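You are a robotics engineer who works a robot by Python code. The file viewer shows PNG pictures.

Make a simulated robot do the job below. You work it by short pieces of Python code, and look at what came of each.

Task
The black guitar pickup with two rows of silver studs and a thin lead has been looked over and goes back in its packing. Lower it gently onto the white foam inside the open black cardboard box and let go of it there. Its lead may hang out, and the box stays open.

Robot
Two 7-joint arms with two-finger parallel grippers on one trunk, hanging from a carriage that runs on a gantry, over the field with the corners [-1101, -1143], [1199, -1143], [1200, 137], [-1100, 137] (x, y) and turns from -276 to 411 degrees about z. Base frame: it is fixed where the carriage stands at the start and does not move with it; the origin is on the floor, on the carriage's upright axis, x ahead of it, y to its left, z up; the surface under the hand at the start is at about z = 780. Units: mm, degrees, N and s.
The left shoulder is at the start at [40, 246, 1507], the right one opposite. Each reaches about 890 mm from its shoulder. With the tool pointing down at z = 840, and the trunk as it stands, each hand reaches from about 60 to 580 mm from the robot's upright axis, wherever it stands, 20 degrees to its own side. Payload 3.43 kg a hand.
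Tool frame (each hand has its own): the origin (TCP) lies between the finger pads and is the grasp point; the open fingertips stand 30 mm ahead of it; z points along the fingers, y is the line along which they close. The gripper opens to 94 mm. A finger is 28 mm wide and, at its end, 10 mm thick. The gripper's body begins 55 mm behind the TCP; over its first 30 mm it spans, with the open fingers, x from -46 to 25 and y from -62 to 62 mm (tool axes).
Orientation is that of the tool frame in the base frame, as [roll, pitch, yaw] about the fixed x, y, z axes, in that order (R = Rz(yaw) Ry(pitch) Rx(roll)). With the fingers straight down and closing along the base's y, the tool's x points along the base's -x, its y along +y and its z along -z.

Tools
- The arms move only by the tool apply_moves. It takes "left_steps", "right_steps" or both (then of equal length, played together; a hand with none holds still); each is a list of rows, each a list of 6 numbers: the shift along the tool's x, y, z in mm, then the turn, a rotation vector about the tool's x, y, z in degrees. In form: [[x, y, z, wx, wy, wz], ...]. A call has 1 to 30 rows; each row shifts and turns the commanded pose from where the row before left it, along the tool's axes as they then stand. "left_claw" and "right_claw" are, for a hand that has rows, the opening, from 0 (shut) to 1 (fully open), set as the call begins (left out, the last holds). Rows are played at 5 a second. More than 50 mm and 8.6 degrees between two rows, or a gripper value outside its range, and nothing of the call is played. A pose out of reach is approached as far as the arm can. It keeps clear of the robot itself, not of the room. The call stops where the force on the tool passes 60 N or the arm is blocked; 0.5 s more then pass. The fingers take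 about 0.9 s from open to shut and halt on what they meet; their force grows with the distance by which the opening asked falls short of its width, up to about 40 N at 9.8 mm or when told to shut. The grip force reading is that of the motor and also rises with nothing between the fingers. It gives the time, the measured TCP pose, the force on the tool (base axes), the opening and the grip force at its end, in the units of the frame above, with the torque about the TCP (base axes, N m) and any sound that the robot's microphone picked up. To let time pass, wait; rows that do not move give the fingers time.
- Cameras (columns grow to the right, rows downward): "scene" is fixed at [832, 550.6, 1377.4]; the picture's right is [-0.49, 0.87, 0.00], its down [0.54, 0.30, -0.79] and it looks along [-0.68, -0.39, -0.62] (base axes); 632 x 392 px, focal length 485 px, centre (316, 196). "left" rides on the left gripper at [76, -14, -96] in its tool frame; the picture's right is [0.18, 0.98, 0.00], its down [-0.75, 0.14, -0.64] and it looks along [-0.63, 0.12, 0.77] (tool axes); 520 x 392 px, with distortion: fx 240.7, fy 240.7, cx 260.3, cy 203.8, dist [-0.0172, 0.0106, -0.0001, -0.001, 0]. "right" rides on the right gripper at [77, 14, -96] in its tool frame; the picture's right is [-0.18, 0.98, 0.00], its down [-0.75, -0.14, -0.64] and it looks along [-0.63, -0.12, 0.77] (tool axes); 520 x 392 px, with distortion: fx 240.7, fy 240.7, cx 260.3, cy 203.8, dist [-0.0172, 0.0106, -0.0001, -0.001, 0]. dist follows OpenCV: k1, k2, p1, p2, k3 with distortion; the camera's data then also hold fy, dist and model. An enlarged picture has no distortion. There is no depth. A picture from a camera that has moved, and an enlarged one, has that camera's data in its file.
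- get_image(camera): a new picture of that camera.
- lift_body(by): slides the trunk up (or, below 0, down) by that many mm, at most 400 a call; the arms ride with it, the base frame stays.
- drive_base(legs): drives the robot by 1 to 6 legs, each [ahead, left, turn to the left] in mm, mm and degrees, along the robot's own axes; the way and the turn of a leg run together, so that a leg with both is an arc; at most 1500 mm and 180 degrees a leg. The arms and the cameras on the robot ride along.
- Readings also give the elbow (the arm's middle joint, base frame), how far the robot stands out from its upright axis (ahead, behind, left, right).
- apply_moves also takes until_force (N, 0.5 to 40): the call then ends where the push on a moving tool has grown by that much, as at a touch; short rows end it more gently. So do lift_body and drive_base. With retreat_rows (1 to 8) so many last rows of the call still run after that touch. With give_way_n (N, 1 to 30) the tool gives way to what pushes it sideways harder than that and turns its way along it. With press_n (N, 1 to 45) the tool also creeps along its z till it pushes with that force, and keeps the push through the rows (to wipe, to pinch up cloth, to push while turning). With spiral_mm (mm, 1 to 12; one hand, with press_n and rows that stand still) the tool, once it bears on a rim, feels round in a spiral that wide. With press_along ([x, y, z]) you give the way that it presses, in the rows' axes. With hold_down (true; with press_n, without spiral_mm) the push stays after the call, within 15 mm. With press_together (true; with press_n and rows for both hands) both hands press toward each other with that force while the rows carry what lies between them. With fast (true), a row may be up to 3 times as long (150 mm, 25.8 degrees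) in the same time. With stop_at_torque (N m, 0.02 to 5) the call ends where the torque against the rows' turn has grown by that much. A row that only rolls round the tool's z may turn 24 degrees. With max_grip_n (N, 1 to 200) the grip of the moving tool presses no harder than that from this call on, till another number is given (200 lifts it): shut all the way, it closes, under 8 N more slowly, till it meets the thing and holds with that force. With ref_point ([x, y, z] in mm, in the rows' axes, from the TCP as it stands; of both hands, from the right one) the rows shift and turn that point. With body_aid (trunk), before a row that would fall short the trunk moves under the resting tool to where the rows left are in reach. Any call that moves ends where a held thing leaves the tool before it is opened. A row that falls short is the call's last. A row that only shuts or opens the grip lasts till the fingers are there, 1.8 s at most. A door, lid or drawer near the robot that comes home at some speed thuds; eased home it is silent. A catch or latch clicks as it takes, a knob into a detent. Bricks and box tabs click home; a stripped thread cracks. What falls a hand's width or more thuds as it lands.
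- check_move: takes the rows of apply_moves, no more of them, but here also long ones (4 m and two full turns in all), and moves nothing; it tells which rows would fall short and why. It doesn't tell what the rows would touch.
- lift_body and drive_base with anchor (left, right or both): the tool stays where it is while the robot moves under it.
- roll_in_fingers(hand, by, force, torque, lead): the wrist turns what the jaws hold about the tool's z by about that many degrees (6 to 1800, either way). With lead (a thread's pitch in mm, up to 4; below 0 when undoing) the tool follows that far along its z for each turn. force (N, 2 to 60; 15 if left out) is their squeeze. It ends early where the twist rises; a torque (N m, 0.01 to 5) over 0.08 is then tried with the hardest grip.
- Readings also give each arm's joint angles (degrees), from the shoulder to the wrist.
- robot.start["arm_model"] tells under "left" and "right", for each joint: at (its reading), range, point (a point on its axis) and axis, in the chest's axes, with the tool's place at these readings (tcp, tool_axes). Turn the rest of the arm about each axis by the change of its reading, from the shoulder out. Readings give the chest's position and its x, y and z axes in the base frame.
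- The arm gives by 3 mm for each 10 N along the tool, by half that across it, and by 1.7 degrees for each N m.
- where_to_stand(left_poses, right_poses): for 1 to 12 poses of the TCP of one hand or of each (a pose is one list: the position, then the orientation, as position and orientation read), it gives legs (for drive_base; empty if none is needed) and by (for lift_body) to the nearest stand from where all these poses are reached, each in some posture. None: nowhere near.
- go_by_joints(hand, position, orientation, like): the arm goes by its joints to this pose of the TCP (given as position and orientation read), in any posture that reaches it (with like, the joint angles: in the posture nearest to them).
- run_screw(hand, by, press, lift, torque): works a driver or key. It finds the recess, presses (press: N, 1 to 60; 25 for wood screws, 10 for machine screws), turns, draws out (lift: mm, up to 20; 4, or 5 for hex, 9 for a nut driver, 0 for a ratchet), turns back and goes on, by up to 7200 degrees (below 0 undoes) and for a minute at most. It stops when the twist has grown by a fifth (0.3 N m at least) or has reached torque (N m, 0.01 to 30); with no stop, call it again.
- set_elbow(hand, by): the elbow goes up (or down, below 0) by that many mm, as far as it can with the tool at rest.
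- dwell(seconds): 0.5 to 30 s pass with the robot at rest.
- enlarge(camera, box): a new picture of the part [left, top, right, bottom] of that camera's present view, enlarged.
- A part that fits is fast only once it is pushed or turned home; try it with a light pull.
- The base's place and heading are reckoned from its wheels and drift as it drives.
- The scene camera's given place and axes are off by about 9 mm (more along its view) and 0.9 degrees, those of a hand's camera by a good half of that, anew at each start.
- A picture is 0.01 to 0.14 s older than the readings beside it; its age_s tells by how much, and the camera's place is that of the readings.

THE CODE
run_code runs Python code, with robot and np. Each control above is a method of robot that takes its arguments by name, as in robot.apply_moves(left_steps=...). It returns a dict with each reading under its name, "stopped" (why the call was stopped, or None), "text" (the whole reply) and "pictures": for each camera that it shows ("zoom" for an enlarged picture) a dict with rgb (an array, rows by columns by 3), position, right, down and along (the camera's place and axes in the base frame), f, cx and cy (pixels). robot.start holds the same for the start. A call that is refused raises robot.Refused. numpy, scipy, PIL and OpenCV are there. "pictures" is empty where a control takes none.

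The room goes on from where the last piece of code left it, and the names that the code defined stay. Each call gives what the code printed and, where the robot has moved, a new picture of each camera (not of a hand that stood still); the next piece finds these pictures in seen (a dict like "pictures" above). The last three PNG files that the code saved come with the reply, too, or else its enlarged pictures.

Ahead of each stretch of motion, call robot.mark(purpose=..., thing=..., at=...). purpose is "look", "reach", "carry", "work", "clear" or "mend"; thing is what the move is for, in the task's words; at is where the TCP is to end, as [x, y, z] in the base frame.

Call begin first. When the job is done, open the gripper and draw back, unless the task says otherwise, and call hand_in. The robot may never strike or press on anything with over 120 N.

Request:
begin()

```text
The code runs in /workdir/runs/start0.
time: 0.0
left_position: [308.3, 446.5, 1049.3]
left_orientation: [179.9, 0.0, -180.0]
left_wrist_force: [-0.4, 0.3, -0.1]
left_ft_torque: [-0.02, 0.0, -0.04]
left_finger_gap: 93.9
left_finger_force: 0.0
left_joint angles: [-6.2, -5.8, 37.6, 114.8, -2.7, -106.4, -35.4]
left_elbow: [26.4, 229.2, 1168.5]
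right_position: [385.0, 73.9, 1044.2]
right_orientation: [-179.9, 0.0, -180.0]
right_wrist_force: [-0.6, 0.0, 0.4]
right_ft_torque: [0.0, -0.01, 0.03]
right_finger_gap: 93.7
right_finger_force: 0.1
right_joint angles: [9.8, -9.9, -40.4, 88.6, -5.3, -102.5, 46.6]
right_elbow: [117.5, -169.6, 1186.3]
trunk travel left (down, up): [-660.0, 121.0]
robot x, y, heading: [3.8, 1.2, 0.0]
stands out: [439.0, 94.0, 509.0, 313.0]
chest position: [0.1, -1.0, 1507.5]
chest axes: [[1.0, 0.0, 0.0], [0.0, 1.0, 0.0], [0.0, 0.0, 1.0]]
at 0 s; pictures: scene, right, left
```

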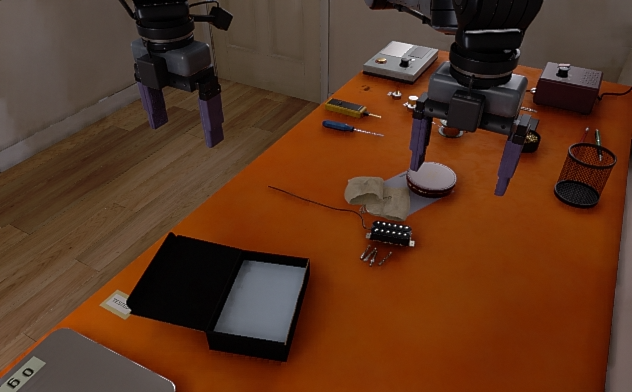

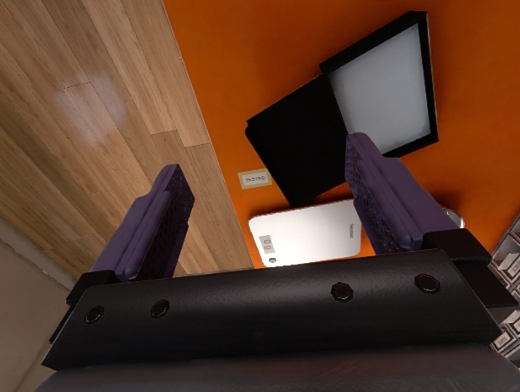

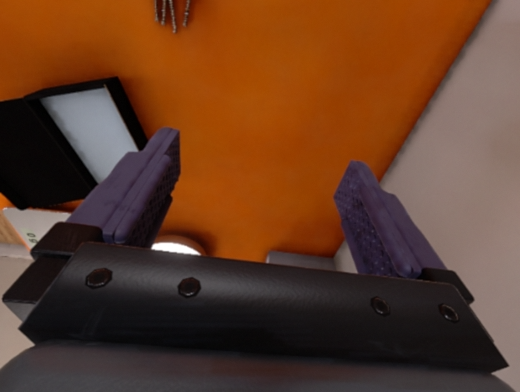

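```python
from PIL import Image
import cv2
S=robot.start
print(S.keys())
for k,p in S['pictures'].items():
    print(k,{a:(b if a!='rgb' else b.shape) for a,b in p.items()})
z1=robot.enlarge(camera='scene',box=[340,195,440,275])
z2=robot.enlarge(camera='scene',box=[110,215,330,375])
z3=robot.enlarge(camera='scene',box=[250,150,470,290])
for z in (z1,z2,z3):
    print({a:(b if a!='rgb' else b.shape) for a,b in z['pictures']['zoom'].items()})
print(S['arm_model'])
```

```text
dict_keys(['stopped', 'text', 'time', 'left_position', 'left_orientation', 'left_wrist_force', 'left_ft_torque', 'left_finger_gap', 'left_finger_force', 'left_joint angles', 'left_elbow', 'right_position', 'right_orientation', 'right_wrist_force', 'right_ft_torque', 'right_finger_gap', 'right_finger_force', 'right_joint angles', 'right_elbow', 'trunk travel left (down, up)', 'robot x, y, heading', 'stands out', 'chest position', 'chest axes', 'pictures', 'arm_model'])
scene {'position': array([ 832. ,  550.6, 1377.4]), 'right': array([-0.4927,  0.8702,  0.    ]), 'down': array([ 0.5373,  0.3042, -0.7866]), 'along': array([-0.6845, -0.3875, -0.6174]), 'f': 484.9, 'cx': 316.0, 'cy': 196.0, 'age_s': 0.03, 'rgb': (392, 632, 3)}
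right {'position': array([ 307.5,   88.6, 1140.4]), 'right': array([1.843e-01, 9.829e-01, 4.000e-04]), 'down': array([ 0.7532, -0.1415,  0.6424]), 'along': array([ 0.6315, -0.1181, -0.7664]), 'f': 240.7, 'cx': 260.3, 'cy': 203.8, 'fy': 240.7, 'dist': array([-0.0172,  0.0106, -0.0001, -0.001 ,  0.    ]), 'model': 'radial', 'age_s': 0.022, 'rgb': (392, 520, 3)}
left {'position': array([ 233.3,  432.6, 1145.9]), 'right': array([-1.836e-01,  9.830e-01,  8.000e-04]), 'down': array([0.7538, 0.1403, 0.642 ]), 'along': array([ 0.631 ,  0.1185, -0.7667]), 'f': 240.7, 'cx': 260.3, 'cy': 203.8, 'fy': 240.7, 'dist': array([-0.0172,  0.0106, -0.0001, -0.001 ,  0.    ]), 'model': 'radial', 'age_s': 0.035, 'rgb': (392, 520, 3)}
{'position': array([ 832. ,  550.6, 1377.4]), 'right': array([-0.4927,  0.8702,  0.    ]), 'down': array([ 0.5373,  0.3042, -0.7866]), 'along': array([-0.6845, -0.3875, -0.6174]), 'f': 2375.9, 'cx': -46.6, 'cy': 4.9, 'age_s': 0.03, 'rgb': (392, 632, 3)}
{'position': array([ 832. ,  550.6, 1377.4]), 'right': array([-0.4927,  0.8702,  0.    ]), 'down': array([ 0.5373,  0.3042, -0.7866]), 'along': array([-0.6845, -0.3875, -0.6174]), 'f': 1188.0, 'cx': 551.2, 'cy': -46.5, 'age_s': 0.03, 'rgb': (392, 632, 3)}
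{'position': array([ 832. ,  550.6, 1377.4]), 'right': array([-0.4927,  0.8702,  0.    ]), 'down': array([ 0.5373,  0.3042, -0.7866]), 'along': array([-0.6845, -0.3875, -0.6174]), 'f': 1357.7, 'cx': 192.8, 'cy': 128.8, 'age_s': 0.03, 'rgb': (392, 632, 3)}
{'left': {'at': [-6.24, -5.79, 37.6, 114.84, -2.68, -106.38, -35.39], 'range': [[-66.0, 170.0], [-23.0, 147.0], [-147.0, 147.0], [2.0, 144.0], [-84.0, 84.0], [-115.0, 115.0], [-172.0, 172.0]], 'point': [[40.0, 173.2, 0.0], [40.0, 246.2, 0.0], [29.0, 235.9, -100.5], [27.8, 231.0, -339.7], [248.4, 404.0, -289.9], [309.5, 447.4, -267.9], [309.5, 447.4, -322.9]], 'axis': [[0.0, -1.0, 0.0], [0.9941, 0.0, -0.1087], [0.1081, 0.1009, 0.989], [0.6152, -0.7883, 0.0132], [-0.2299, -0.1634, 0.9594], [0.5793, -0.8151, 0.0], [0.0, 0.0, 1.0]], 'slides': [False, False, False, False, False, False, False], 'tcp': [309.5, 447.4, -457.9], 'tool_axes': [[-1.0, -0.0001, 0.0], [-0.0001, 1.0, 0.0], [0.0, 0.0, -1.0]]}, 'right': {'at': [9.79, -9.95, -40.44, 88.57, -5.28, -102.5, 46.58], 'range': [[-66.0, 170.0], [-23.0, 147.0], [-147.0, 147.0], [2.0, 144.0], [-84.0, 84.0], [-115.0, 115.0], [-172.0, 172.0]], 'point': [[40.0, -173.2, 0.0], [40.0, -246.2, 0.0], [57.0, -228.6, -98.6], [119.6, -167.7, -321.3], [332.3, 19.2, -290.8], [384.7, 74.6, -273.9], [384.7, 74.6, -328.9]], 'axis': [[0.0, -1.0, 0.0], [-0.9854, 0.0, -0.17], [0.1674, 0.1727, -0.9706], [0.6615, -0.7497, -0.0193], [0.1492, 0.1568, -0.9763], [0.7263, -0.6874, 0.0006], [0.0004, -0.0004, -1.0]], 'slides': [False, False, False, False, False, False, False], 'tcp': [384.8, 74.5, -463.9], 'tool_axes': [[-1.0, 0.0, -0.0004], [0.0, 1.0, -0.0004], [0.0004, -0.0004, -1.0]]}}
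at 0 s; pictures: 002_zoom.png, 003_zoom.png, 004_zoom.png
```

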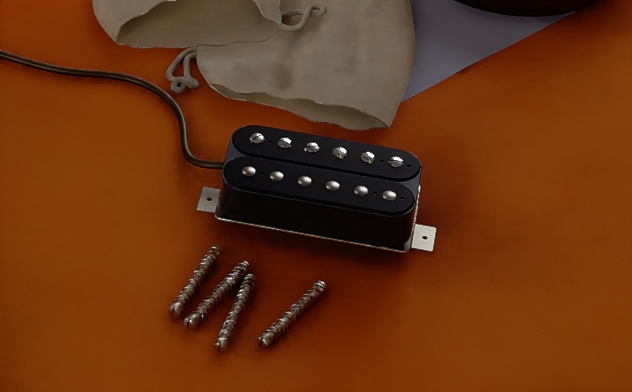

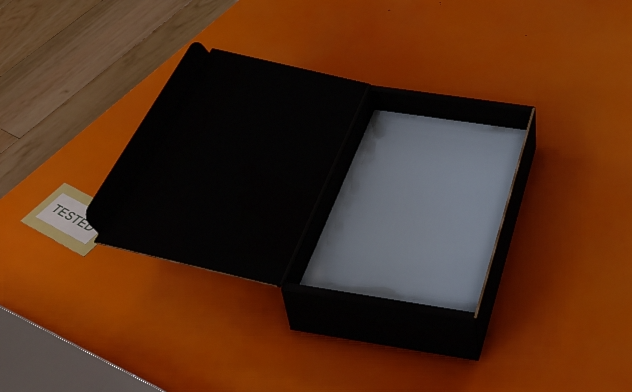

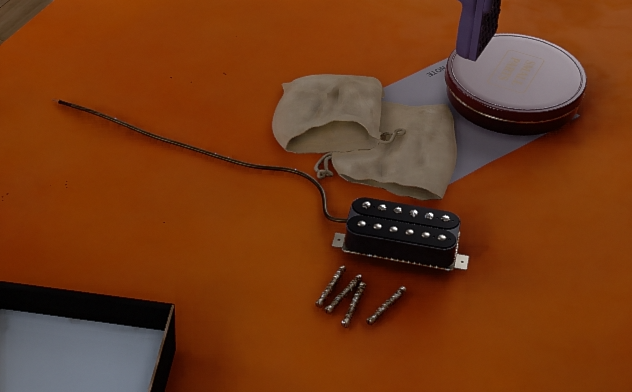

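```python
def ray(p,u,v):
    if 'dist' in p and p.get('dist') is not None:
        K=np.array([[p['f'],0,p['cx']],[0,p.get('fy',p['f']),p['cy']],[0,0,1]])
        x,y=cv2.undistortPoints(np.array([[[u,v]]],float),K,np.array(p['dist']))[0,0]
    else:
        x,y=(u-p['cx'])/p['f'],(v-p['cy'])/p['f']
    d=np.array(p['along'])+x*np.array(p['right'])+y*np.array(p['down'])
    return np.array(p['position'],float),d/np.linalg.norm(d)
def onz(p,u,v,z):
    o,d=ray(p,u,v); return o+d*(z-o[2])/d[2]
def tri(*obs):
    A=np.zeros((3,3));b=np.zeros(3);rs=[]
    for p,u,v in obs:
        o,d=ray(p,u,v);M=np.eye(3)-np.outer(d,d);A+=M;b+=M@o;rs.append((o,M))
    x=np.linalg.solve(A,b)
    return x.round(1),[round(float(np.linalg.norm(M@(x-o))),1) for o,M in rs]
def proj(p,X):
    d=np.array(X,float)-p['position'];c=np.array([d@p['right'],d@p['down'],d@p['along']])
    if p.get('dist') is not None:
        K=np.array([[p['f'],0,p['cx']],[0,p.get('fy',p['f']),p['cy']],[0,0,1]])
        return cv2.projectPoints(c[None],np.zeros(3),np.zeros(3),K,np.array(p['dist']))[0][0,0]
    return np.array([p['cx']+p['f']*c[0]/c[2],p['cy']+p['f']*c[1]/c[2]])
np.set_printoptions(precision=1,suppress=True)
Z1,Z2,Z3=[z['pictures']['zoom'] for z in (z1,z2,z3)]
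for n,uv,z in [('earL',(209,200),782),('earR',(425,238),782),('s1',(257,138),803),('s6',(396,161),803),('t1',(248,171),803),('t6',(390,195),803),('baseL',(217,218),782),('baseR',(405,251),782),('scr',(216,249),782),('scr',(322,285),782),('scr',(246,264),782),('bag',(390,127),782),('bag',(290,112),782)]:
    print(n,onz(Z1,*uv,z))
for n,uv,z in [('bot',(291,329),780),('bot',(480,360),780),('top',(281,285),820),('top',(476,317),820),('top',(535,107),820),('top',(369,85),820)]:
    print(n,onz(Z2,*uv,z))
print('lead end',onz(Z3,59,102,782),onz(Z3,310,175,782),onz(Z3,330,218,782))
zr=robot.enlarge(camera='right',box=[230,0,470,210]);ZR=zr['pictures']['zoom']
zl=robot.enlarge(camera='left',box=[0,60,180,220]);ZL=zl['pictures']['zoom']
zl2=robot.enlarge(camera='left',box=[130,0,230,70]);ZL2=zl2['pictures']['zoom']
```

```text
earL [226.7 315.8 782. ]
earR [206.6 392.1 782. ]
s1 [209.1 325.5 803. ]
s6 [195.9 374.3 803. ]
t1 [227.2 329.9 803. ]
t6 [213.9 379.  803. ]
baseL [234.  322.4 782. ]
baseR [216.5 388.2 782. ]
scr [248.9 328.8 782. ]
scr [247.1 369.  782. ]
scr [250.7 341.3 782. ]
bag [155.5 358.8 782. ]
bag [166.2 322.1 782. ]
bot [551.4 218.1 780. ]
bot [514.5 324.5 780. ]
top [550.6 217.2 820. ]
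top [514.4 323.6 820. ]
top [360.4 271.5 820. ]
top [397.2 165.  820. ]
lead end [192.4  76.5 782. ] [176.9 271.4 782. ] [210.  301.8 782. ]
at 0 s; pictures: 005_zoom.png, 006_zoom.png, 007_zoom.png
```

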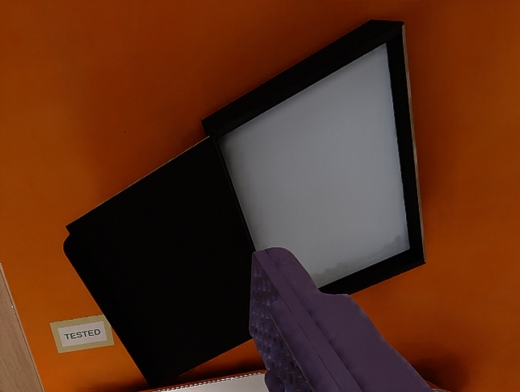

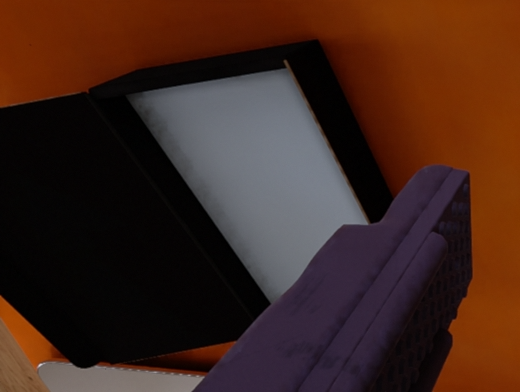

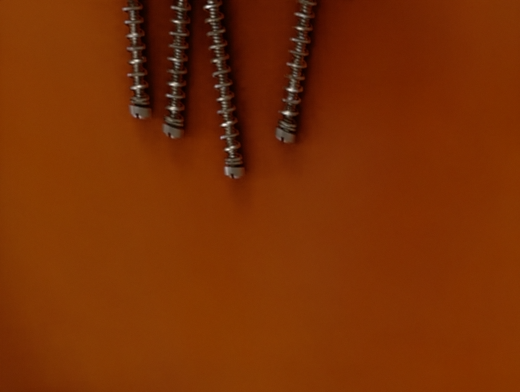

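```python
for a,b in zip([(175,312),(190,322),(221,345),(265,342)],[(140,112),(173,131),(234,171),(286,135)]):
    print('screw',tri((Z1,*a),(ZL2,*b)),onz(Z1,*a,783),onz(ZL2,*b,783))
print('rimA',tri((Z2,535,108),(ZR,403,25),(ZL,286,61)),tri((ZR,403,25),(ZL,286,61)))
print('rimB',tri((Z2,476,317),(ZR,425,262)))
print('rimC',tri((Z2,369,85),(ZR,209,136),(ZL,87,92)))
for z in (790,795,800,805,810):
    print(z,onz(Z2,374,110,z),onz(Z2,527,129,z),onz(ZR,409,249,z))
def gam(p,name,g=0.5,s=2):
    a=(np.clip(p['rgb']/255.,0,1)**g*255).astype('uint8')
    Image.fromarray(a).resize((a.shape[1]*s,a.shape[0]*s),Image.LANCZOS).save(name)
gam(Z2,'a.png');gam(ZR,'b.png');gam(Z1,'c.png')
```

```text
screw (array([272.3, 317.3, 770.5]), [7.4, 7.4]) [285.6 329.9 783. ] [271.5 313.6 783. ]
screw (array([274.5, 324.5, 770.7]), [7.1, 7.1]) [287.4 336.5 783. ] [273.7 320.9 783. ]
screw (array([279.7, 338.7, 770.8]), [7.2, 7.2]) [292.1 350.3 783. ] [278.9 334.5 783. ]
screw (array([270.2, 351.1, 769.9]), [7.3, 7.3]) [283.4 362.9 783. ] [269.6 346.8 783. ]
rimA (array([349.1, 260.8, 812.5]), [7.1, 2.3, 8.1]) (array([346.2, 257.4, 822.9]), [1.0, 1.0])
rimB (array([508.6, 319.5, 809.9]), [0.0, 0.0])
rimC (array([385.5, 151.3, 811.6]), [6.8, 1.3, 7.6])
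790 [391.9 161.8 790. ] [355.5 262.1 790. ] [506.1 317.1 790. ]
795 [395.6 165.1 795. ] [359.6 264.6 795. ] [503.2 313.9 795. ]
800 [399.4 168.4 800. ] [363.6 267.  800. ] [500.4 310.6 800. ]
805 [403.1 171.7 805. ] [367.7 269.5 805. ] [497.6 307.4 805. ]
810 [406.9 175.1 810. ] [371.7 271.9 810. ] [494.7 304.1 810. ]
at 0 s; pictures: a.png, b.png, c.png
```

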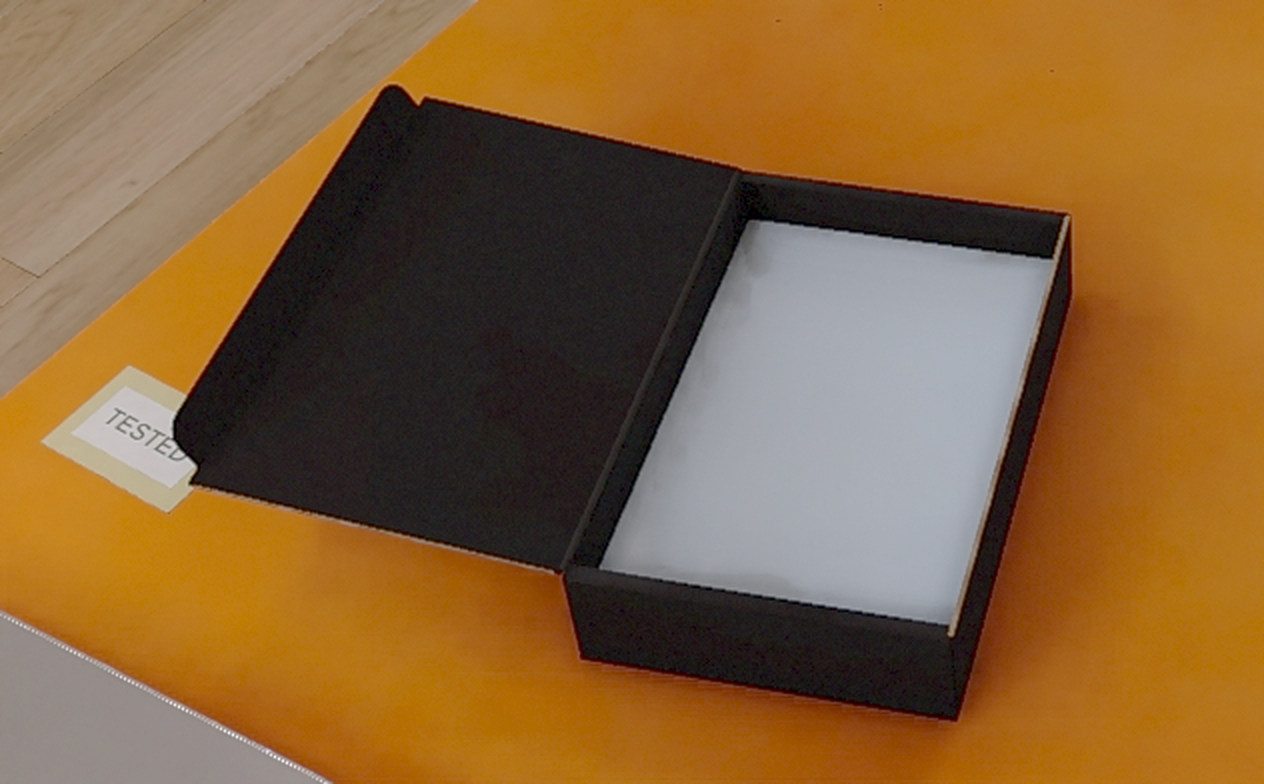

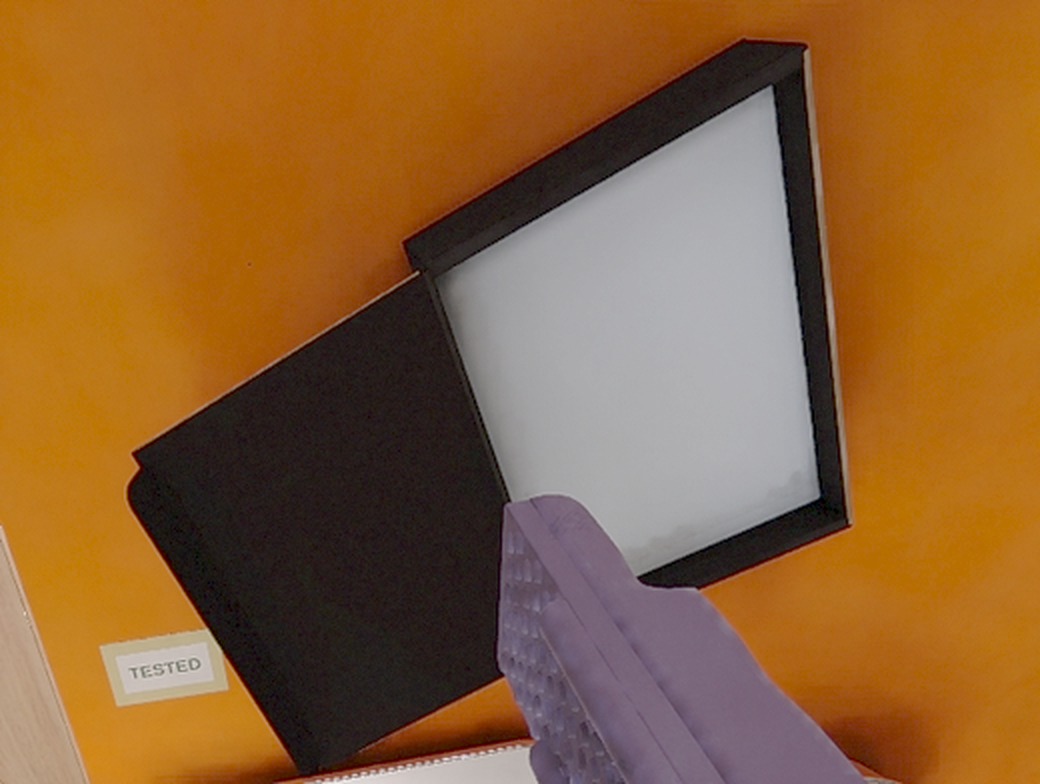

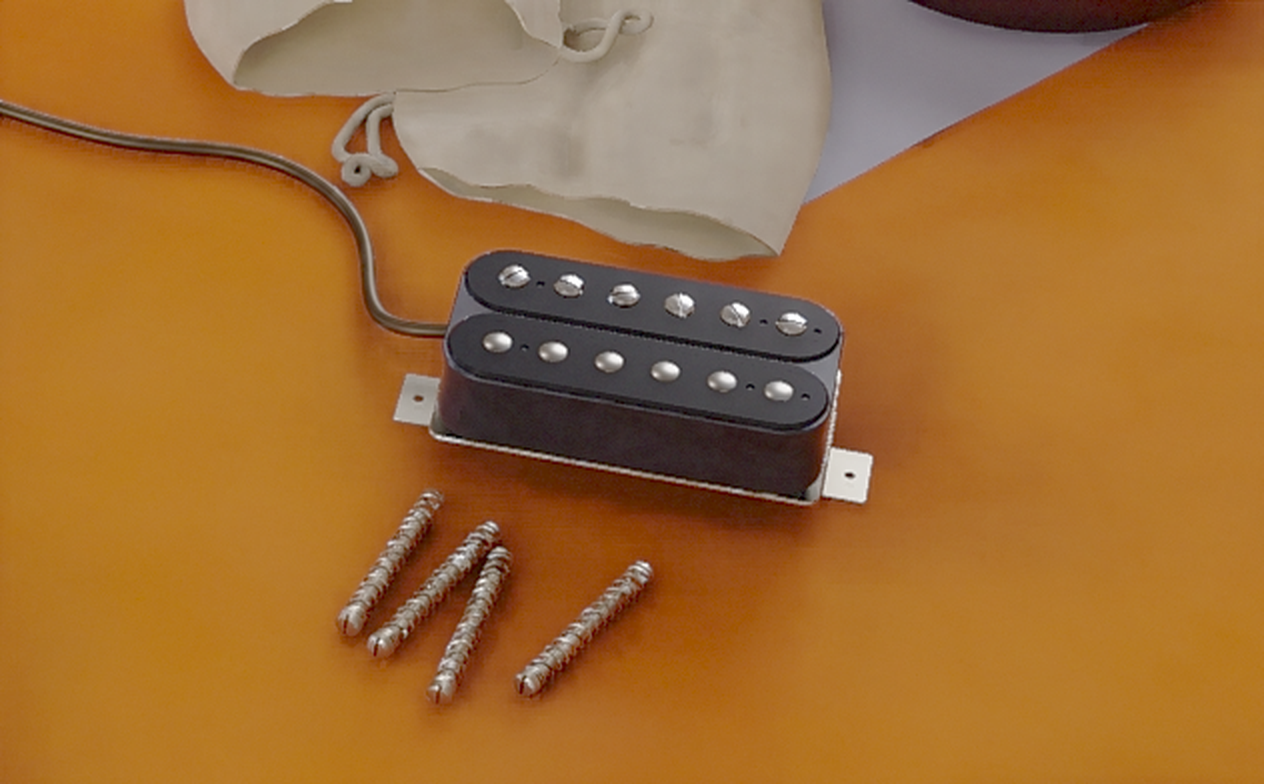

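```python
from scipy.spatial.transform import Rotation as Rot
def pose(r,h='left'):
    return np.array(r[h+'_position'],float),Rot.from_euler('xyz',r[h+'_orientation'],degrees=True).as_matrix()
F1=robot.enlarge(camera='scene',box=[390,110,540,203])['pictures']['zoom']
F2=robot.enlarge(camera='scene',box=[115,70,255,157])['pictures']['zoom']
def draw(p,pts,name,g=0.55,s=2):
    a=(np.clip(p['rgb']/255.,0,1)**g*255).astype('uint8')
    a=cv2.resize(a,None,fx=s,fy=s,interpolation=cv2.INTER_CUBIC)
    for X in pts:
        u,v=proj(p,X)*s
        cv2.drawMarker(a,(int(round(u)),int(round(v))),(0,255,0),cv2.MARKER_CROSS,9,1)
    Image.fromarray(a).save(name)
for F,h,n in((F1,'left','a.png'),(F2,'right','b.png')):
    t,R=pose(S,h)
    pts=[t+R@np.array([0,s*y,30]) for s in(-1,1) for y in(47,57)]
    print([proj(F,X)*2 for X in pts])
    draw(F,pts,n)
t,R=pose(S)
pts=[t+R@np.array([0,s*y,30]) for s in(-1,1) for y in(47,57)]
print([proj(S['pictures']['left'],X)*2 for X in pts])
draw(S['pictures']['left'],pts,'c.png')
```

```text
[array([186.9, 432.9]), array([126.6, 415.4]), array([791.7, 608.5]), array([860.4, 628.5])]
[array([408.8, 456.7]), array([364.5, 442.1]), array([848.5, 601.4]), array([898. , 617.7])]
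[array([362. , 306.9]), array([326.9, 301.3]), array([666.5, 356.4]), array([696.1, 361.3])]
at 0 s; pictures: a.png, b.png, c.png
```

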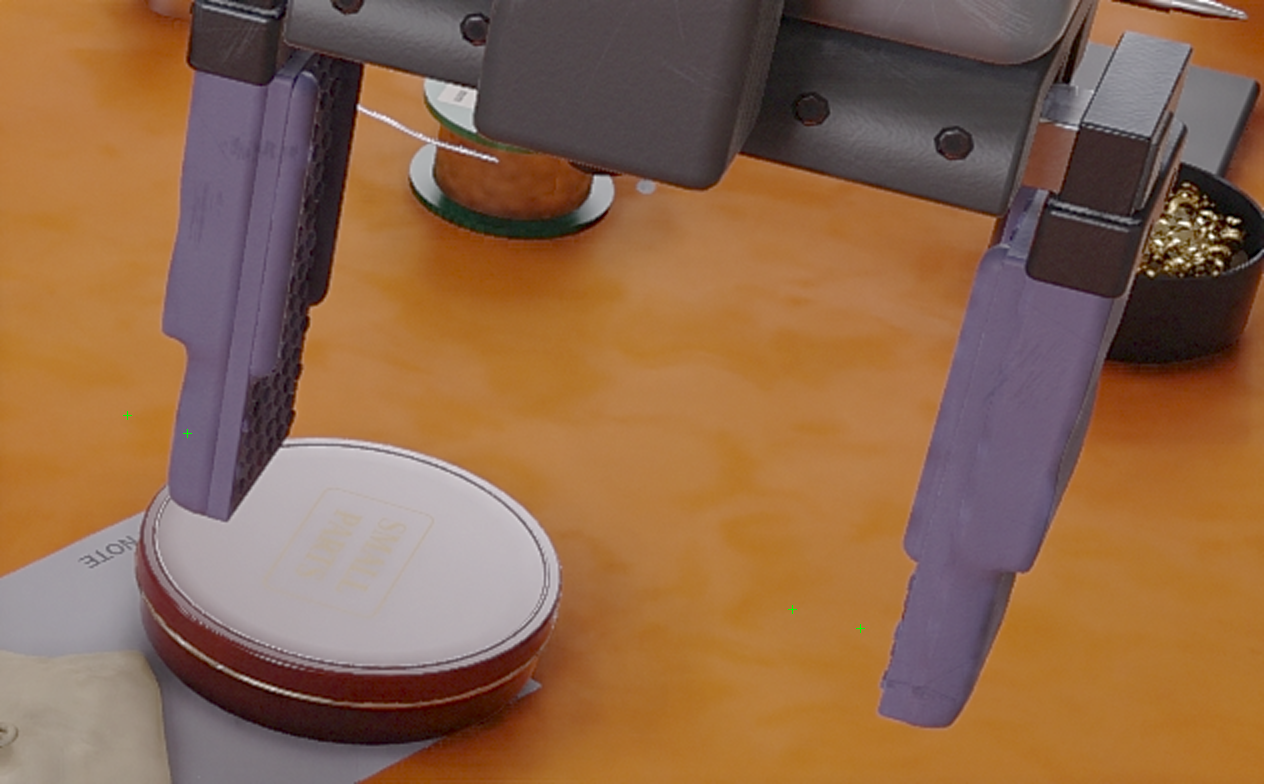

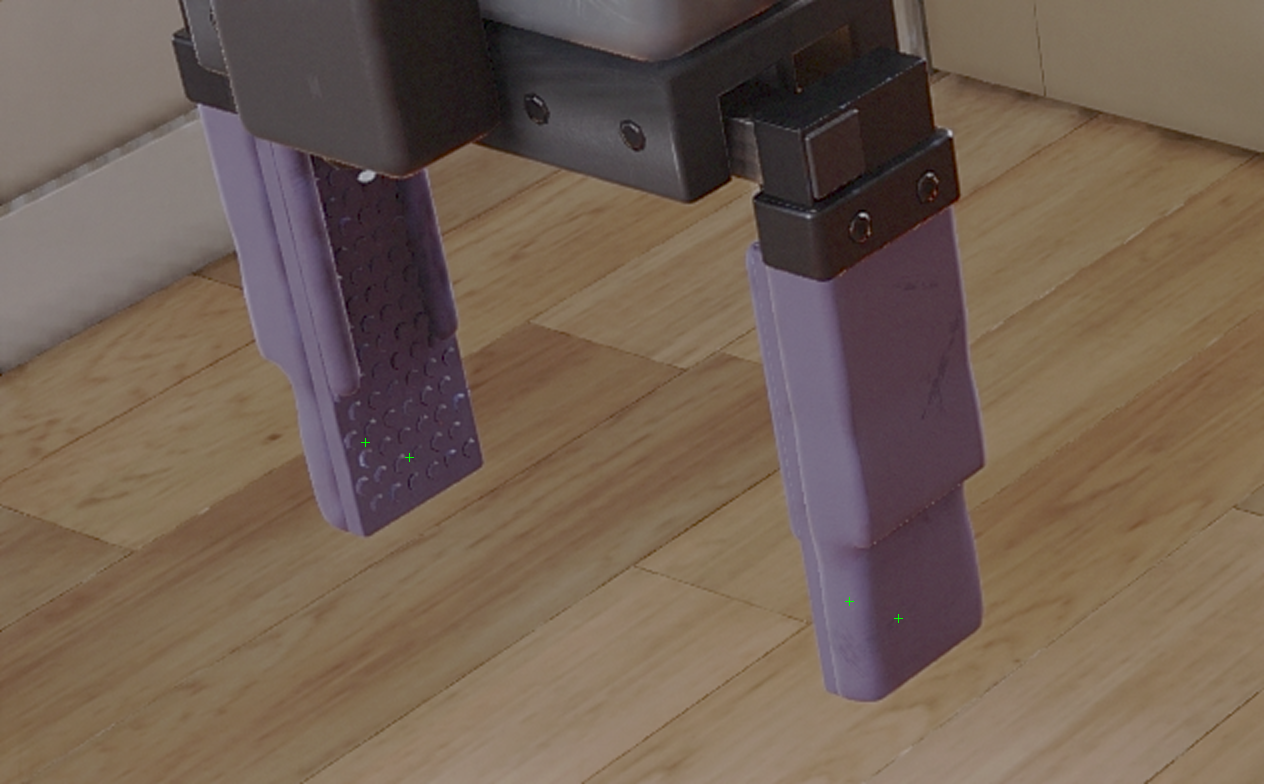

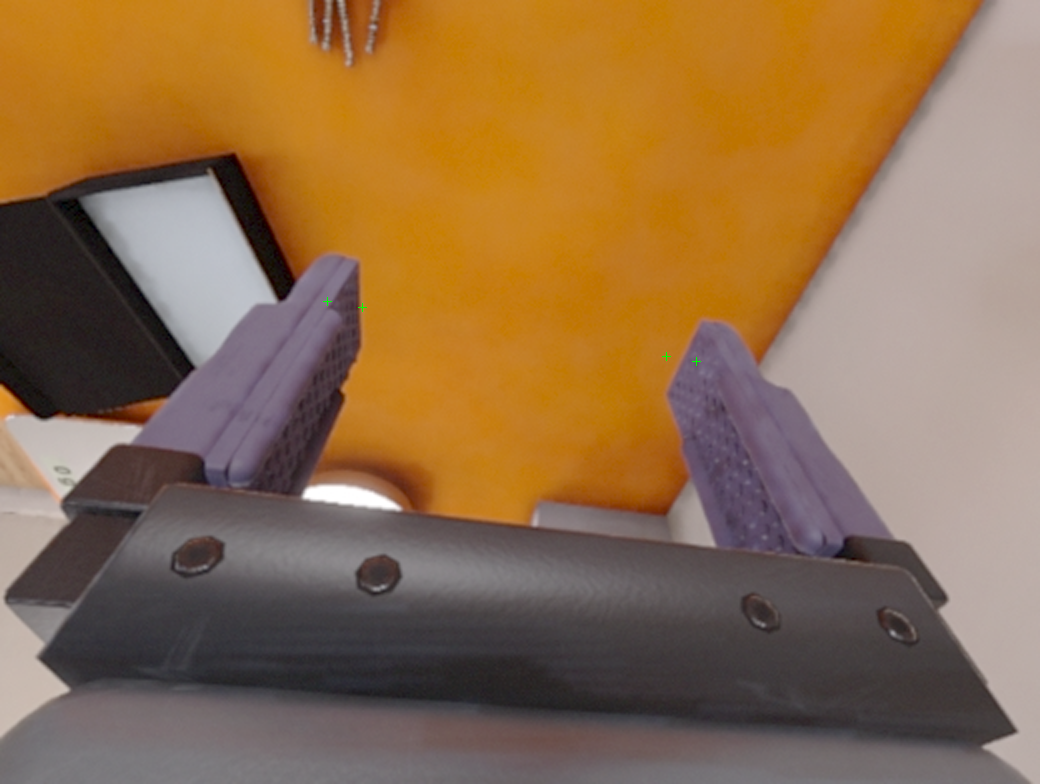

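```python
from scipy.optimize import least_squares
def corr(p,c):
    M=np.array([p['right'],p['down'],p['along']]).T
    M2=M@Rot.from_rotvec(np.radians(c[3:])).as_matrix()
    q=dict(p);q['position']=np.array(p['position'])+M@c[:3];q['right'],q['down'],q['along']=M2.T
    return q
tl,Rl=pose(S);tr,Rr=pose(S,'right')
L0,R0=S['pictures']['left'],S['pictures']['right']
fl=lambda x,y:tl+Rl@np.array([x,y,30.]);fr=lambda x,y:tr+Rr@np.array([x,y,30.])
known=[(0,F1,fl(-14,-47),(114,260)),(0,F1,fl(-14,47),(440,356)),(0,F2,fr(-14,-47),(184,268)),(0,F2,fr(14,-47),(241.5,232)),(0,F2,fr(-14,47),(413,345)),
(1,L0,fl(14,-47),(179.5,130.5)),(1,L0,fl(-14,-47),(180.5,172.5)),(1,L0,fl(14,47),(351,160.5)),(1,L0,fl(-14,47),(334,197)),
(2,R0,fr(14,-47),(178,164)),(2,R0,fr(-14,-47),(195,198)),(2,ZR,fr(14,47),(253,252)),(2,ZR,fr(-14,47),(249,333))]
free={'A':[(0,Z2,(534,108)),(2,ZR,(403,25)),(1,ZL,(286,61))],'B':[(0,Z2,(476,317)),(2,ZR,(425,261))],'C':[(0,Z2,(369,85)),(2,ZR,(211,136)),(1,ZL,(87,92))],
'Abot':[(0,Z2,(536,148)),(2,ZR,(372,20)),(1,ZL,(318,40))]}
for i,(a,b) in enumerate(zip([(175,311),(190,322),(221,345),(265,342)],[(140,112),(173,131),(234,171),(286,135)])): free['s%d'%i]=[(0,Z1,a),(1,ZL2,b)]
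zprior={'Abot':780,'s0':783}
def BA():
    names=list(free)
    x0=np.concatenate([np.zeros(18)]+[tri(*[(p,*uv) for c,p,uv in free[n]])[0] for n in names])
    def res(x):
        C=x[:18].reshape(3,6);r=[]
        r+=list(C[0]/[6,6,9,.6,.6,.6])+list(C[1]/[3,3,5,.35,.35,.35])+list(C[2]/[3,3,5,.35,.35,.35])
        def e(c,p,X,uv,s):
            o,d=ray(corr(p,C[c]),*uv);return list(np.cross(X-o,d)/s)
        for c,p,X,uv in known:r+=e(c,p,X,uv,1.0)
        for i,n in enumerate(names):
            X=x[18+3*i:21+3*i]
            for c,p,uv in free[n]:r+=e(c,p,X,uv,0.8)
            if n in zprior:r.append((X[2]-zprior[n])/6)
        return np.array(r)
    s=least_squares(res,x0);print('cost',s.cost,'max',np.abs(s.fun).max())
    return s.x[:18].reshape(3,6),{n:s.x[18+3*i:21+3*i] for i,n in enumerate(names)}
C,P=BA();print(C);print(P)
Z1c,Z2c=corr(Z1,C[0]),corr(Z2,C[0])
for n,uv,z in [('earL',(209,199),781),('earR',(425,238),781),('s1',(257,138),808),('s6',(396,161),808),('t1',(248,171),808),('t6',(390,195),808),('scr',(216,249),782),('bag',(390,127),782)]:
    print(n,onz(Z1c,*uv,z))
print('D',onz(Z2c,281,285,P['B'][2]))
```

```text
cost 12.33010107409244 max 2.0514515541389517
[[-5.3 -3.9 18.5  0.4 -0.3  0.1]
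 [-1.8 -1.6  7.3 -0.1 -0.2 -0.3]
 [-1.6 -1.1  6.2 -0.  -0.2 -0.2]]
{'A': array([349.8, 254.2, 817.5]), 'B': array([502.1, 306.5, 817. ]), 'C': array([385.6, 148.1, 818. ]), 'Abot': array([348.5, 254.2, 779.7]), 's0': array([275.7, 312.5, 783.1]), 's1': array([277.9, 319.4, 783. ]), 's2': array([282.9, 333.2, 783.3]), 's3': array([273.8, 345.3, 782.8])}
earL [215.7 297.9 781. ]
earR [196.6 374.  781. ]
s1 [205.5 310.3 808. ]
s6 [192.8 358.3 808. ]
t1 [223.4 314.7 808. ]
t6 [210.6 363.1 808. ]
scr [239.5 311.5 782. ]
bag [146.6 341.  782. ]
D [538.  200.2 817. ]
at 0 s; pictures: none, as the robot has not moved
```

```python
def Rdown(a): # a: turn from the start orientation
    return Rot.from_euler('xyz',[180,0,180+a],degrees=True).as_matrix()
def rows_from(t,R,poses):
    out=[]
    for t2,R2 in poses:
        t2=np.array(t2,float)
        out.append([float(v) for v in list(R.T@(t2-t))+list(Rot.from_matrix(R.T@R2).as_rotvec(degrees=True))]);t,R=t2,R2
    return out
way=[([206,336,890],Rdown(104.5)),([206,336,818],Rdown(104.5)),([206,336,900],Rdown(104.5)),([450,229,900],Rdown(19)),([450,229,830],Rdown(19)),([450,229,950],Rdown(19))]
print(robot.check_move(left_steps=rows_from(tl,Rl,way))['text'])
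def ease(n,k=3):
    w=np.minimum(np.minimum(np.arange(1,n+1),np.arange(n,0,-1)),k).astype(float);return np.cumsum(w)/w.sum()
def bez(ps,s):
    ps=[np.array(p,float) for p in ps]
    while len(ps)>1: ps=[a+(b-a)*s for a,b in zip(ps,ps[1:])]
    return ps[0]
path=[(bez([tl,[215,345,1000],[206,336,885]],s),Rdown(104.5*s)) for s in ease(15)]
rows=rows_from(tl,Rl,path);print(np.array(rows))
print(robot.check_move(left_steps=rows)['text'])
```

```text
left hand would fall short: row 1, 2, 3, 4 (row 1: the arm would meet the robot's body; short by 180.0 mm and 85.0 degrees; another posture of the arm reaches the last pose; with body_aid the robot looks for a place from which the rows are in reach)
[[  4.7  -5.1   2.6   0.1   0.   -2.7]
 [  9.6  -9.5   5.4   0.    0.   -5.4]
 [ 14.7 -12.    8.8  -0.    0.   -8. ]
 [ 15.   -9.1   9.5   0.    0.   -8. ]
 [ 14.7  -6.3  10.3  -0.    0.   -8. ]
 [ 14.   -3.8  11.1   0.    0.   -8. ]
 [ 13.   -1.6  11.9  -0.    0.   -8. ]
 [ 11.6   0.2  12.6   0.    0.   -8. ]
 [ 10.    1.6  13.4  -0.    0.   -8. ]
 [  8.2   2.6  14.2   0.    0.   -8. ]
 [  6.4   3.1  15.   -0.    0.   -8. ]
 [  4.7   3.1  15.7   0.    0.   -8. ]
 [  3.1   2.8  16.5   0.    0.   -8. ]
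 [  1.2   1.5  11.4   0.    0.   -5.4]
 [  0.4   0.6   5.9  -0.    0.   -2.7]]
left hand would fall short: row 3, 4, 5, 6, 7, 8, 9, 10, 11, 12, 13, 14 (row 3: the arm would meet the robot's body; short by 13.0 mm and 5.0 degrees; another posture of the arm reaches the last pose; with body_aid the robot looks for a place from which the rows are in reach)
at 0 s; pictures: scene
```

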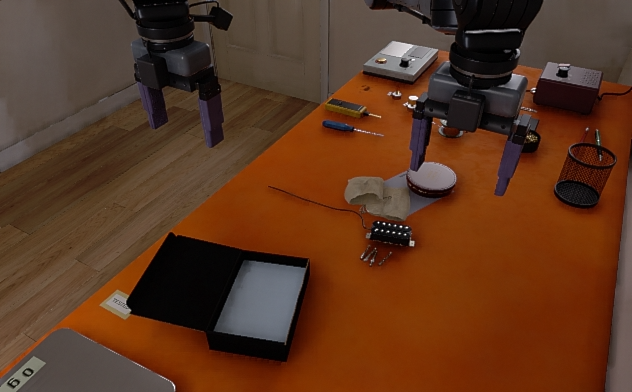

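```python
for nm,ctrl in [('straight',[tl,[206,336,885]]),('down first',[tl,[290,430,930],[206,336,885]]),('down first2',[tl,[308,446,890],[206,336,875]]),('y first',[tl,[320,340,930],[206,336,875]]),('x first',[tl,[220,450,930],[206,336,875]])]:
    path=[(bez(ctrl,s),Rdown(104.5*s)) for s in ease(15)]+way[1:]
    print(nm,robot.check_move(left_steps=rows_from(tl,Rl,path))['text'])
def pl(t,R): return [float(v) for v in list(t)+list(Rot.from_matrix(R).as_euler('xyz',degrees=True))]
r=robot.where_to_stand(left_poses=[pl(*w) for w in way]);print(r['text'] if r else r)
```

```text
straight left hand would fall short: row 11, 12, 13, 14, 15, 16, 17, 18 (row 11: the arm would meet the robot's body; short by 19.0 mm and 9.0 degrees; another posture of the arm reaches the last pose; with body_aid the robot looks for a place from which the rows are in reach)
down first left hand would fall short: row 10 (row 10: the arm would meet the robot's body; short by 6.0 mm and 3.0 degrees; another posture of the arm reaches the last pose; with body_aid the robot looks for a place from which the rows are in reach)
down first2 left hand would fall short: row 10 (row 10: the arm would meet the robot's body; short by 10.0 mm and 4.0 degrees; another posture of the arm reaches the last pose; with body_aid the robot looks for a place from which the rows are in reach)
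y first left hand would fall short: row 10 (row 10: the arm would meet the robot's body; short by 5.0 mm and 2.0 degrees; another posture of the arm reaches the last pose; with body_aid the robot looks for a place from which the rows are in reach)
x first left hand would fall short: row 9, 10, 11, 12, 13, 14, 15, 16, 17, 18 (row 9: the arm would meet the robot's body; short by 12.0 mm and 5.0 degrees; another posture of the arm reaches the last pose; with body_aid the robot looks for a place from which the rows are in reach)
legs: []
by: -200.0
at 0 s; pictures: scene
```

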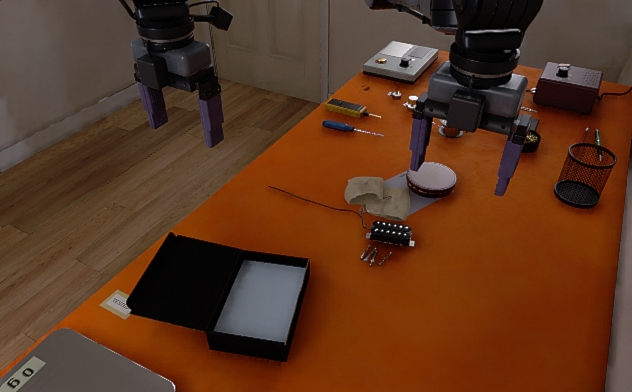

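```python
def chk(path,t=None,R=None):
    t=tl if t is None else t;R=Rl if R is None else R
    return robot.check_move(left_steps=rows_from(t,R,path))['text'][:170]
for nm,ctrl in [('straight',[tl,[206,336,875]]),('down first',[tl,[295,415,920],[206,336,875]]),('y first',[tl,[320,370,900],[206,336,875]])]:
    for rn,rf,n in [('none',lambda s:0,15),('neg',lambda s:-75.5*s,15),('lin20',lambda s:104.5*s,20),('late',lambda s:104.5*s**1.5,22),('early',lambda s:104.5*(1-(1-s)**1.5),22)]:
        path=[(bez(ctrl,s),Rdown(rf(min(s,1)))) for s in ease(n)]
        if rn not in('none','neg'):path+=way[1:]
        print(nm,rn,chk(path))
```

```text
straight none left hand would fall short: row 10, 11, 12, 13, 14, 15 (row 10: the arm would meet the robot's body; short by 9.0 mm and 0.0 degrees; another posture of the arm reaches t
straight neg left hand would fall short: row 10, 11, 12, 13, 14, 15 (row 10: the arm would meet the robot's body; short by 9.0 mm and 3.0 degrees; another posture of the arm reaches t
straight lin20 left hand would fall short: row 13, 14, 15, 16, 17, 18, 19, 20, 21, 22, 23 (row 13: the arm would meet the robot's body; short by 4.0 mm and 2.0 degrees; another posture 
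straight late left hand would fall short: row 15, 16, 17, 18, 19, 20, 21, 22, 23, 24, 25 (row 15: the arm would meet the robot's body; short by 11.0 mm and 6.0 degrees; another posture
straight early left hand would fall short: row 3, 4, 5, 6, 7, 8, 9, 10, 11, 12, 13, 14, 15, 16, 17, 18, 19, 20, 21, 22, 23, 24, 25 (row 3: the arm would meet the robot's body; short by 
down first none left hand would fall short: row 12 (row 12: the arm would meet the robot's body; short by 18.0 mm and 0.0 degrees; another posture of the arm reaches the last pose; with 
down first neg every row is in reach
down first lin20 left hand would fall short: row 13 (row 13: the arm would meet the robot's body; short by 5.0 mm and 2.0 degrees; another posture of the arm reaches the last pose; with b
down first late left hand would fall short: row 15 (row 15: the arm would meet the robot's body; short by 8.0 mm and 5.0 degrees; another posture of the arm reaches the last pose; with b
down first early left hand would fall short: row 14 (row 14: the arm would meet the robot's body; short by 5.0 mm and 2.0 degrees; another posture of the arm reaches the last pose; with b
y first none every row is in reach
y first neg every row is in reach
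y first lin20 left hand would fall short: row 13 (row 13: the arm would meet the robot's body; short by 5.0 mm and 2.0 degrees; another posture of the arm reaches the last pose; with b
y first late left hand would fall short: row 15 (row 15: the arm would meet the robot's body; short by 3.0 mm and 2.0 degrees; another posture of the arm reaches the last pose; with b
y first early left hand would fall short: row 14 (row 14: the arm would meet the robot's body; short by 10.0 mm and 5.0 degrees; another posture of the arm reaches the last pose; with
at 0 s; pictures: scene
```

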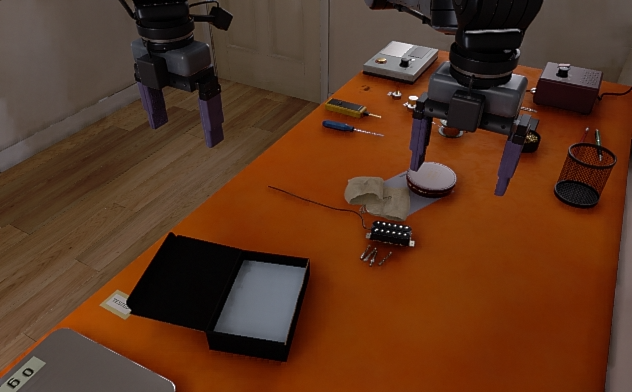

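```python
ok=[]
for nm,ctrl in [('a',[tl,[330,350,880],[206,336,870]]),('b',[tl,[300,390,870],[206,336,865]]),('c',[tl,[300,340,890],[206,336,865]]),('d',[tl,[270,440,880],[206,336,865]]),('e',[tl,[290,400,900],[270,370,870],[206,336,865]]),('f',[tl,[280,380,900],[206,336,865]]),('g',[tl,[320,336,900],[206,336,865]])]:
    for n in (15,18):
        path=[(bez(ctrl,s),Rdown(104.5*s)) for s in ease(n)]+[way[1],([206,336,860],Rdown(104.5))]+way[3:]
        print(nm,n,chk(path))
```

```text
a 15 left hand would fall short: row 10 (row 10: the arm would meet the robot's body; short by 10.0 mm and 5.0 degrees; another posture of the arm reaches the last pose; with 
a 18 left hand would fall short: row 12 (row 12: the arm would meet the robot's body; short by 10.0 mm and 5.0 degrees; another posture of the arm reaches the last pose; with 
b 15 left hand would fall short: row 9 (row 9: the arm would meet the robot's body; short by 5.0 mm and 2.0 degrees; another posture of the arm reaches the last pose; with bod
b 18 left hand would fall short: row 11 (row 11: the arm would meet the robot's body; short by 10.0 mm and 4.0 degrees; another posture of the arm reaches the last pose; with 
c 15 left hand would fall short: row 9 (row 9: the arm would meet the robot's body; short by 6.0 mm and 3.0 degrees; another posture of the arm reaches the last pose; with bod
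c 18 left hand would fall short: row 11 (row 11: the arm would meet the robot's body; short by 6.0 mm and 3.0 degrees; another posture of the arm reaches the last pose; with b
d 15 left hand would fall short: row 9 (row 9: the arm would meet the robot's body; short by 11.0 mm and 5.0 degrees; another posture of the arm reaches the last pose; with bo
d 18 left hand would fall short: row 11 (row 11: the arm would meet the robot's body; short by 14.0 mm and 7.0 degrees; another posture of the arm reaches the last pose; with 
e 15 left hand would fall short: row 9 (row 9: the arm would meet the robot's body; short by 10.0 mm and 5.0 degrees; another posture of the arm reaches the last pose; with bo
e 18 left hand would fall short: row 11 (row 11: the arm would meet the robot's body; short by 11.0 mm and 6.0 degrees; another posture of the arm reaches the last pose; with 
f 15 left hand would fall short: row 9 (row 9: the arm would meet the robot's body; short by 8.0 mm and 4.0 degrees; another posture of the arm reaches the last pose; with bod
f 18 left hand would fall short: row 11 (row 11: the arm would meet the robot's body; short by 11.0 mm and 5.0 degrees; another posture of the arm reaches the last pose; with 
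g 15 left hand would fall short: row 10 (row 10: the arm would meet the robot's body; short by 14.0 mm and 6.0 degrees; another posture of the arm reaches the last pose; with 
g 18 left hand would fall short: row 12 (row 12: the arm would meet the robot's body; short by 12.0 mm and 6.0 degrees; another posture of the arm reaches the last pose; with
at 0 s; pictures: scene
```

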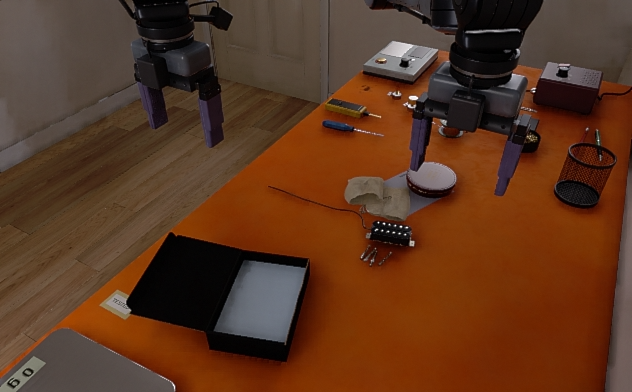

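```python
for sh in [(-40,-100),(-60,-100),(-80,-90),(0,-110),(-60,-65)]:
    o=-np.array([*sh,0.])
    hv=np.array([206,336,885.])+o
    path=[(bez([tl,hv+[0,0,80],hv],s),Rdown(104.5*s)) for s in ease(15)]+[(np.array(t)+o,R) for t,R in way[1:]]
    print(sh,chk(path))
```

```text
(-40, -100) every row is in reach
(-60, -100) left hand would fall short: row 14 (row 14: the arm would meet the robot's body; short by 8.0 mm and 5.0 degrees; another posture of the arm reaches the last pose; with b
(-80, -90) left hand would fall short: row 14 (row 14: the arm would meet the robot's body; short by 7.0 mm and 5.0 degrees; another posture of the arm reaches the last pose; with b
(0, -110) left hand would fall short: row 11, 12, 13, 14, 15, 16, 17, 18 (row 11: the arm would meet the robot's body; short by 8.0 mm and 5.0 degrees; another posture of the arm r
(-60, -65) left hand would fall short: row 12 (row 12: the arm would meet the robot's body; short by 4.0 mm and 3.0 degrees; another posture of the arm reaches the last pose; with b
at 0 s; pictures: scene
```

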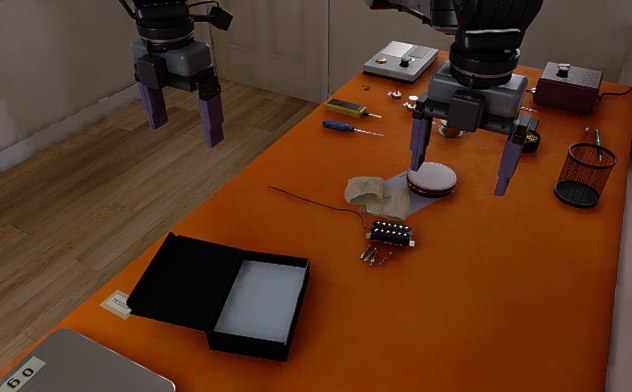

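```python
AM=S['arm_model']['left'];q0=np.array(AM['at']);ch=np.array(S['chest position'])
def fk(q):
    R=np.eye(3);t=np.zeros(3);pts=[]
    for i in range(7):
        p=np.array(AM['point'][i]);a=np.array(AM['axis'][i]);pts.append(R@p+t+ch)
        Ri=Rot.from_rotvec(a/np.linalg.norm(a)*np.radians(q[i]-q0[i])).as_matrix()
        t=t+R@(p-Ri@p);R=R@Ri
    return R@np.array(AM['tcp'])+t+ch,R@np.array(AM['tool_axes']).T,pts
lo,hi=np.array(AM['range']).T
def ik(t,R,j2,qi=q0):
    def f(q):
        a,B,_=fk(q);return np.r_[a-t,Rot.from_matrix(B.T@R).as_rotvec(degrees=True)*3,(q[1]-j2)*.1]
    s=least_squares(f,qi,bounds=(lo,hi));return s.x,np.abs(s.fun[:6]).max()
for j2 in(-15,-5,5,15,25):
    for t,R in way[:2]+way[3:5]:
        q,e=ik(np.array(t,float),R,j2);print(j2,t,q,round(e,1),fk(q)[2][3])
qh,_=ik(np.array([206,336,885.]),Rdown(104.5),8)
for s in np.linspace(0,1,9):
    a,B,pts=fk(q0+(qh-q0)*s);print(a,B[:,2].round(2).tolist(),pts[3])
```

```text
-15 [206, 336, 890] [-28.3 -15.   25.  106.9   1.3 -75.1  74.4] 0.0 [ -92.   170.3 1203. ]
-15 [206, 336, 818] [-22.3 -15.   28.3  91.3   4.1 -64.6  69.1] 0.0 [ -60.3  171.8 1190.8]
-15 [450, 229, 900] [ 12.6 -15.    8.4  69.   58.7 -70.7 -43.4] 0.0 [ 141.9  161.9 1193.7]
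-15 [450, 229, 830] [ 15.4 -15.   17.3  54.6  38.9 -59.7 -29.4] 0.0 [ 156.5  166.5 1197.6]
-5 [206, 336, 890] [-30.9  -5.   23.2 105.9 -28.4 -73.6 109.4] 0.0 [-109.3  227.9 1202.3]
-5 [206, 336, 818] [-26.6  -5.   20.5  91.1 -11.  -64.1  93.9] 0.0 [ -85.3  226.6 1191.7]
-5 [450, 229, 900] [  5.9  -5.   -2.3  75.4  29.5 -80.4  -7.3] 0.0 [ 106.2  214.4 1175.1]
-5 [450, 229, 830] [  9.6  -5.    2.2  59.4  14.4 -68.2   4.3] 0.0 [ 127.   216.8 1179.7]
5 [206, 336, 890] [-31.6   5.   18.7 104.5 -44.3 -70.  133.3] 0.0 [-111.   284.7 1205.2]
5 [206, 336, 818] [-28.4   5.   13.2  90.4 -22.7 -61.6 115.3] 0.0 [ -93.1  281.8 1196.6]
5 [450, 229, 900] [  6.7   5.   -2.4  75.1 -31.9 -80.   52.4] 0.0 [ 110.3  273.4 1175.8]
5 [450, 229, 830] [ 10.2   5.   -7.5  59.2 -16.7 -67.9  41. ] 0.0 [ 130.6  270.6 1180.5]
15 [206, 336, 890] [-31.7  15.   12.1 103.7 -51.5 -65.4 150.5] 0.0 [-104.9  339.2 1214.4]
15 [206, 336, 818] [-28.4  15.    5.1  89.7 -30.5 -57.9 133.6] 0.0 [ -87.8  335.6 1205.4]
15 [450, 229, 900] [ 14.6  15.  -14.8  68.5 -60.2 -69.3  88.7] 0.0 [ 152.4  325.2 1196.4]
15 [450, 229, 830] [ 17.9  15.  -24.9  53.9 -41.4 -57.7  76.2] 0.0 [ 168.8  320.1 1201.5]
25 [206, 336, 890] [-31.   25.    4.2 103.4 -53.6 -60.3 163.9] 0.0 [ -91.   390.5 1229.1]
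25 [206, 336, 818] [-26.8  25.   -4.6  89.2 -34.8 -53.4 149.7] 0.0 [ -71.   386.1 1218.4]
25 [450, 229, 900] [ 25.1  25.  -38.8  66.4 -66.5 -52.  111.3] 0.0 [ 195.9  370.6 1232.2]
25 [450, 229, 830] [ 42.3  24.1 -82.6  50.6 -50.  -22.8 124.2] 0.0 [ 259.7  355.1 1271.9]
[ 309.6  446.4 1049.6] [0.0, 0.0, -1.0] [  27.9  230.  1167.8]
[ 308.   447.9 1031.6] [-0.01, 0.07, -1.0] [   9.9  239.  1168.6]
[ 305.5  444.9 1012.6] [-0.01, 0.12, -0.99] [  -8.1  248.  1170.7]
[300.9 437.2 992.2] [0.0, 0.16, -0.99] [ -25.9  257.  1173.9]
[293.1 424.7 970.7] [0.02, 0.17, -0.99] [ -43.5  265.9 1178.3]
[280.6 407.8 948.3] [0.03, 0.16, -0.99] [ -60.7  274.8 1183.9]
[262.5 386.8 925.9] [0.03, 0.12, -0.99] [ -77.6  283.6 1190.6]
[237.9 362.6 904.3] [0.02, 0.07, -1.0] [ -94.   292.4 1198.4]
[206. 336. 885.] [-0.0, 0.0, -1.0] [-109.9  301.1 1207.2]
at 0 s; pictures: none, as the robot has not moved
```

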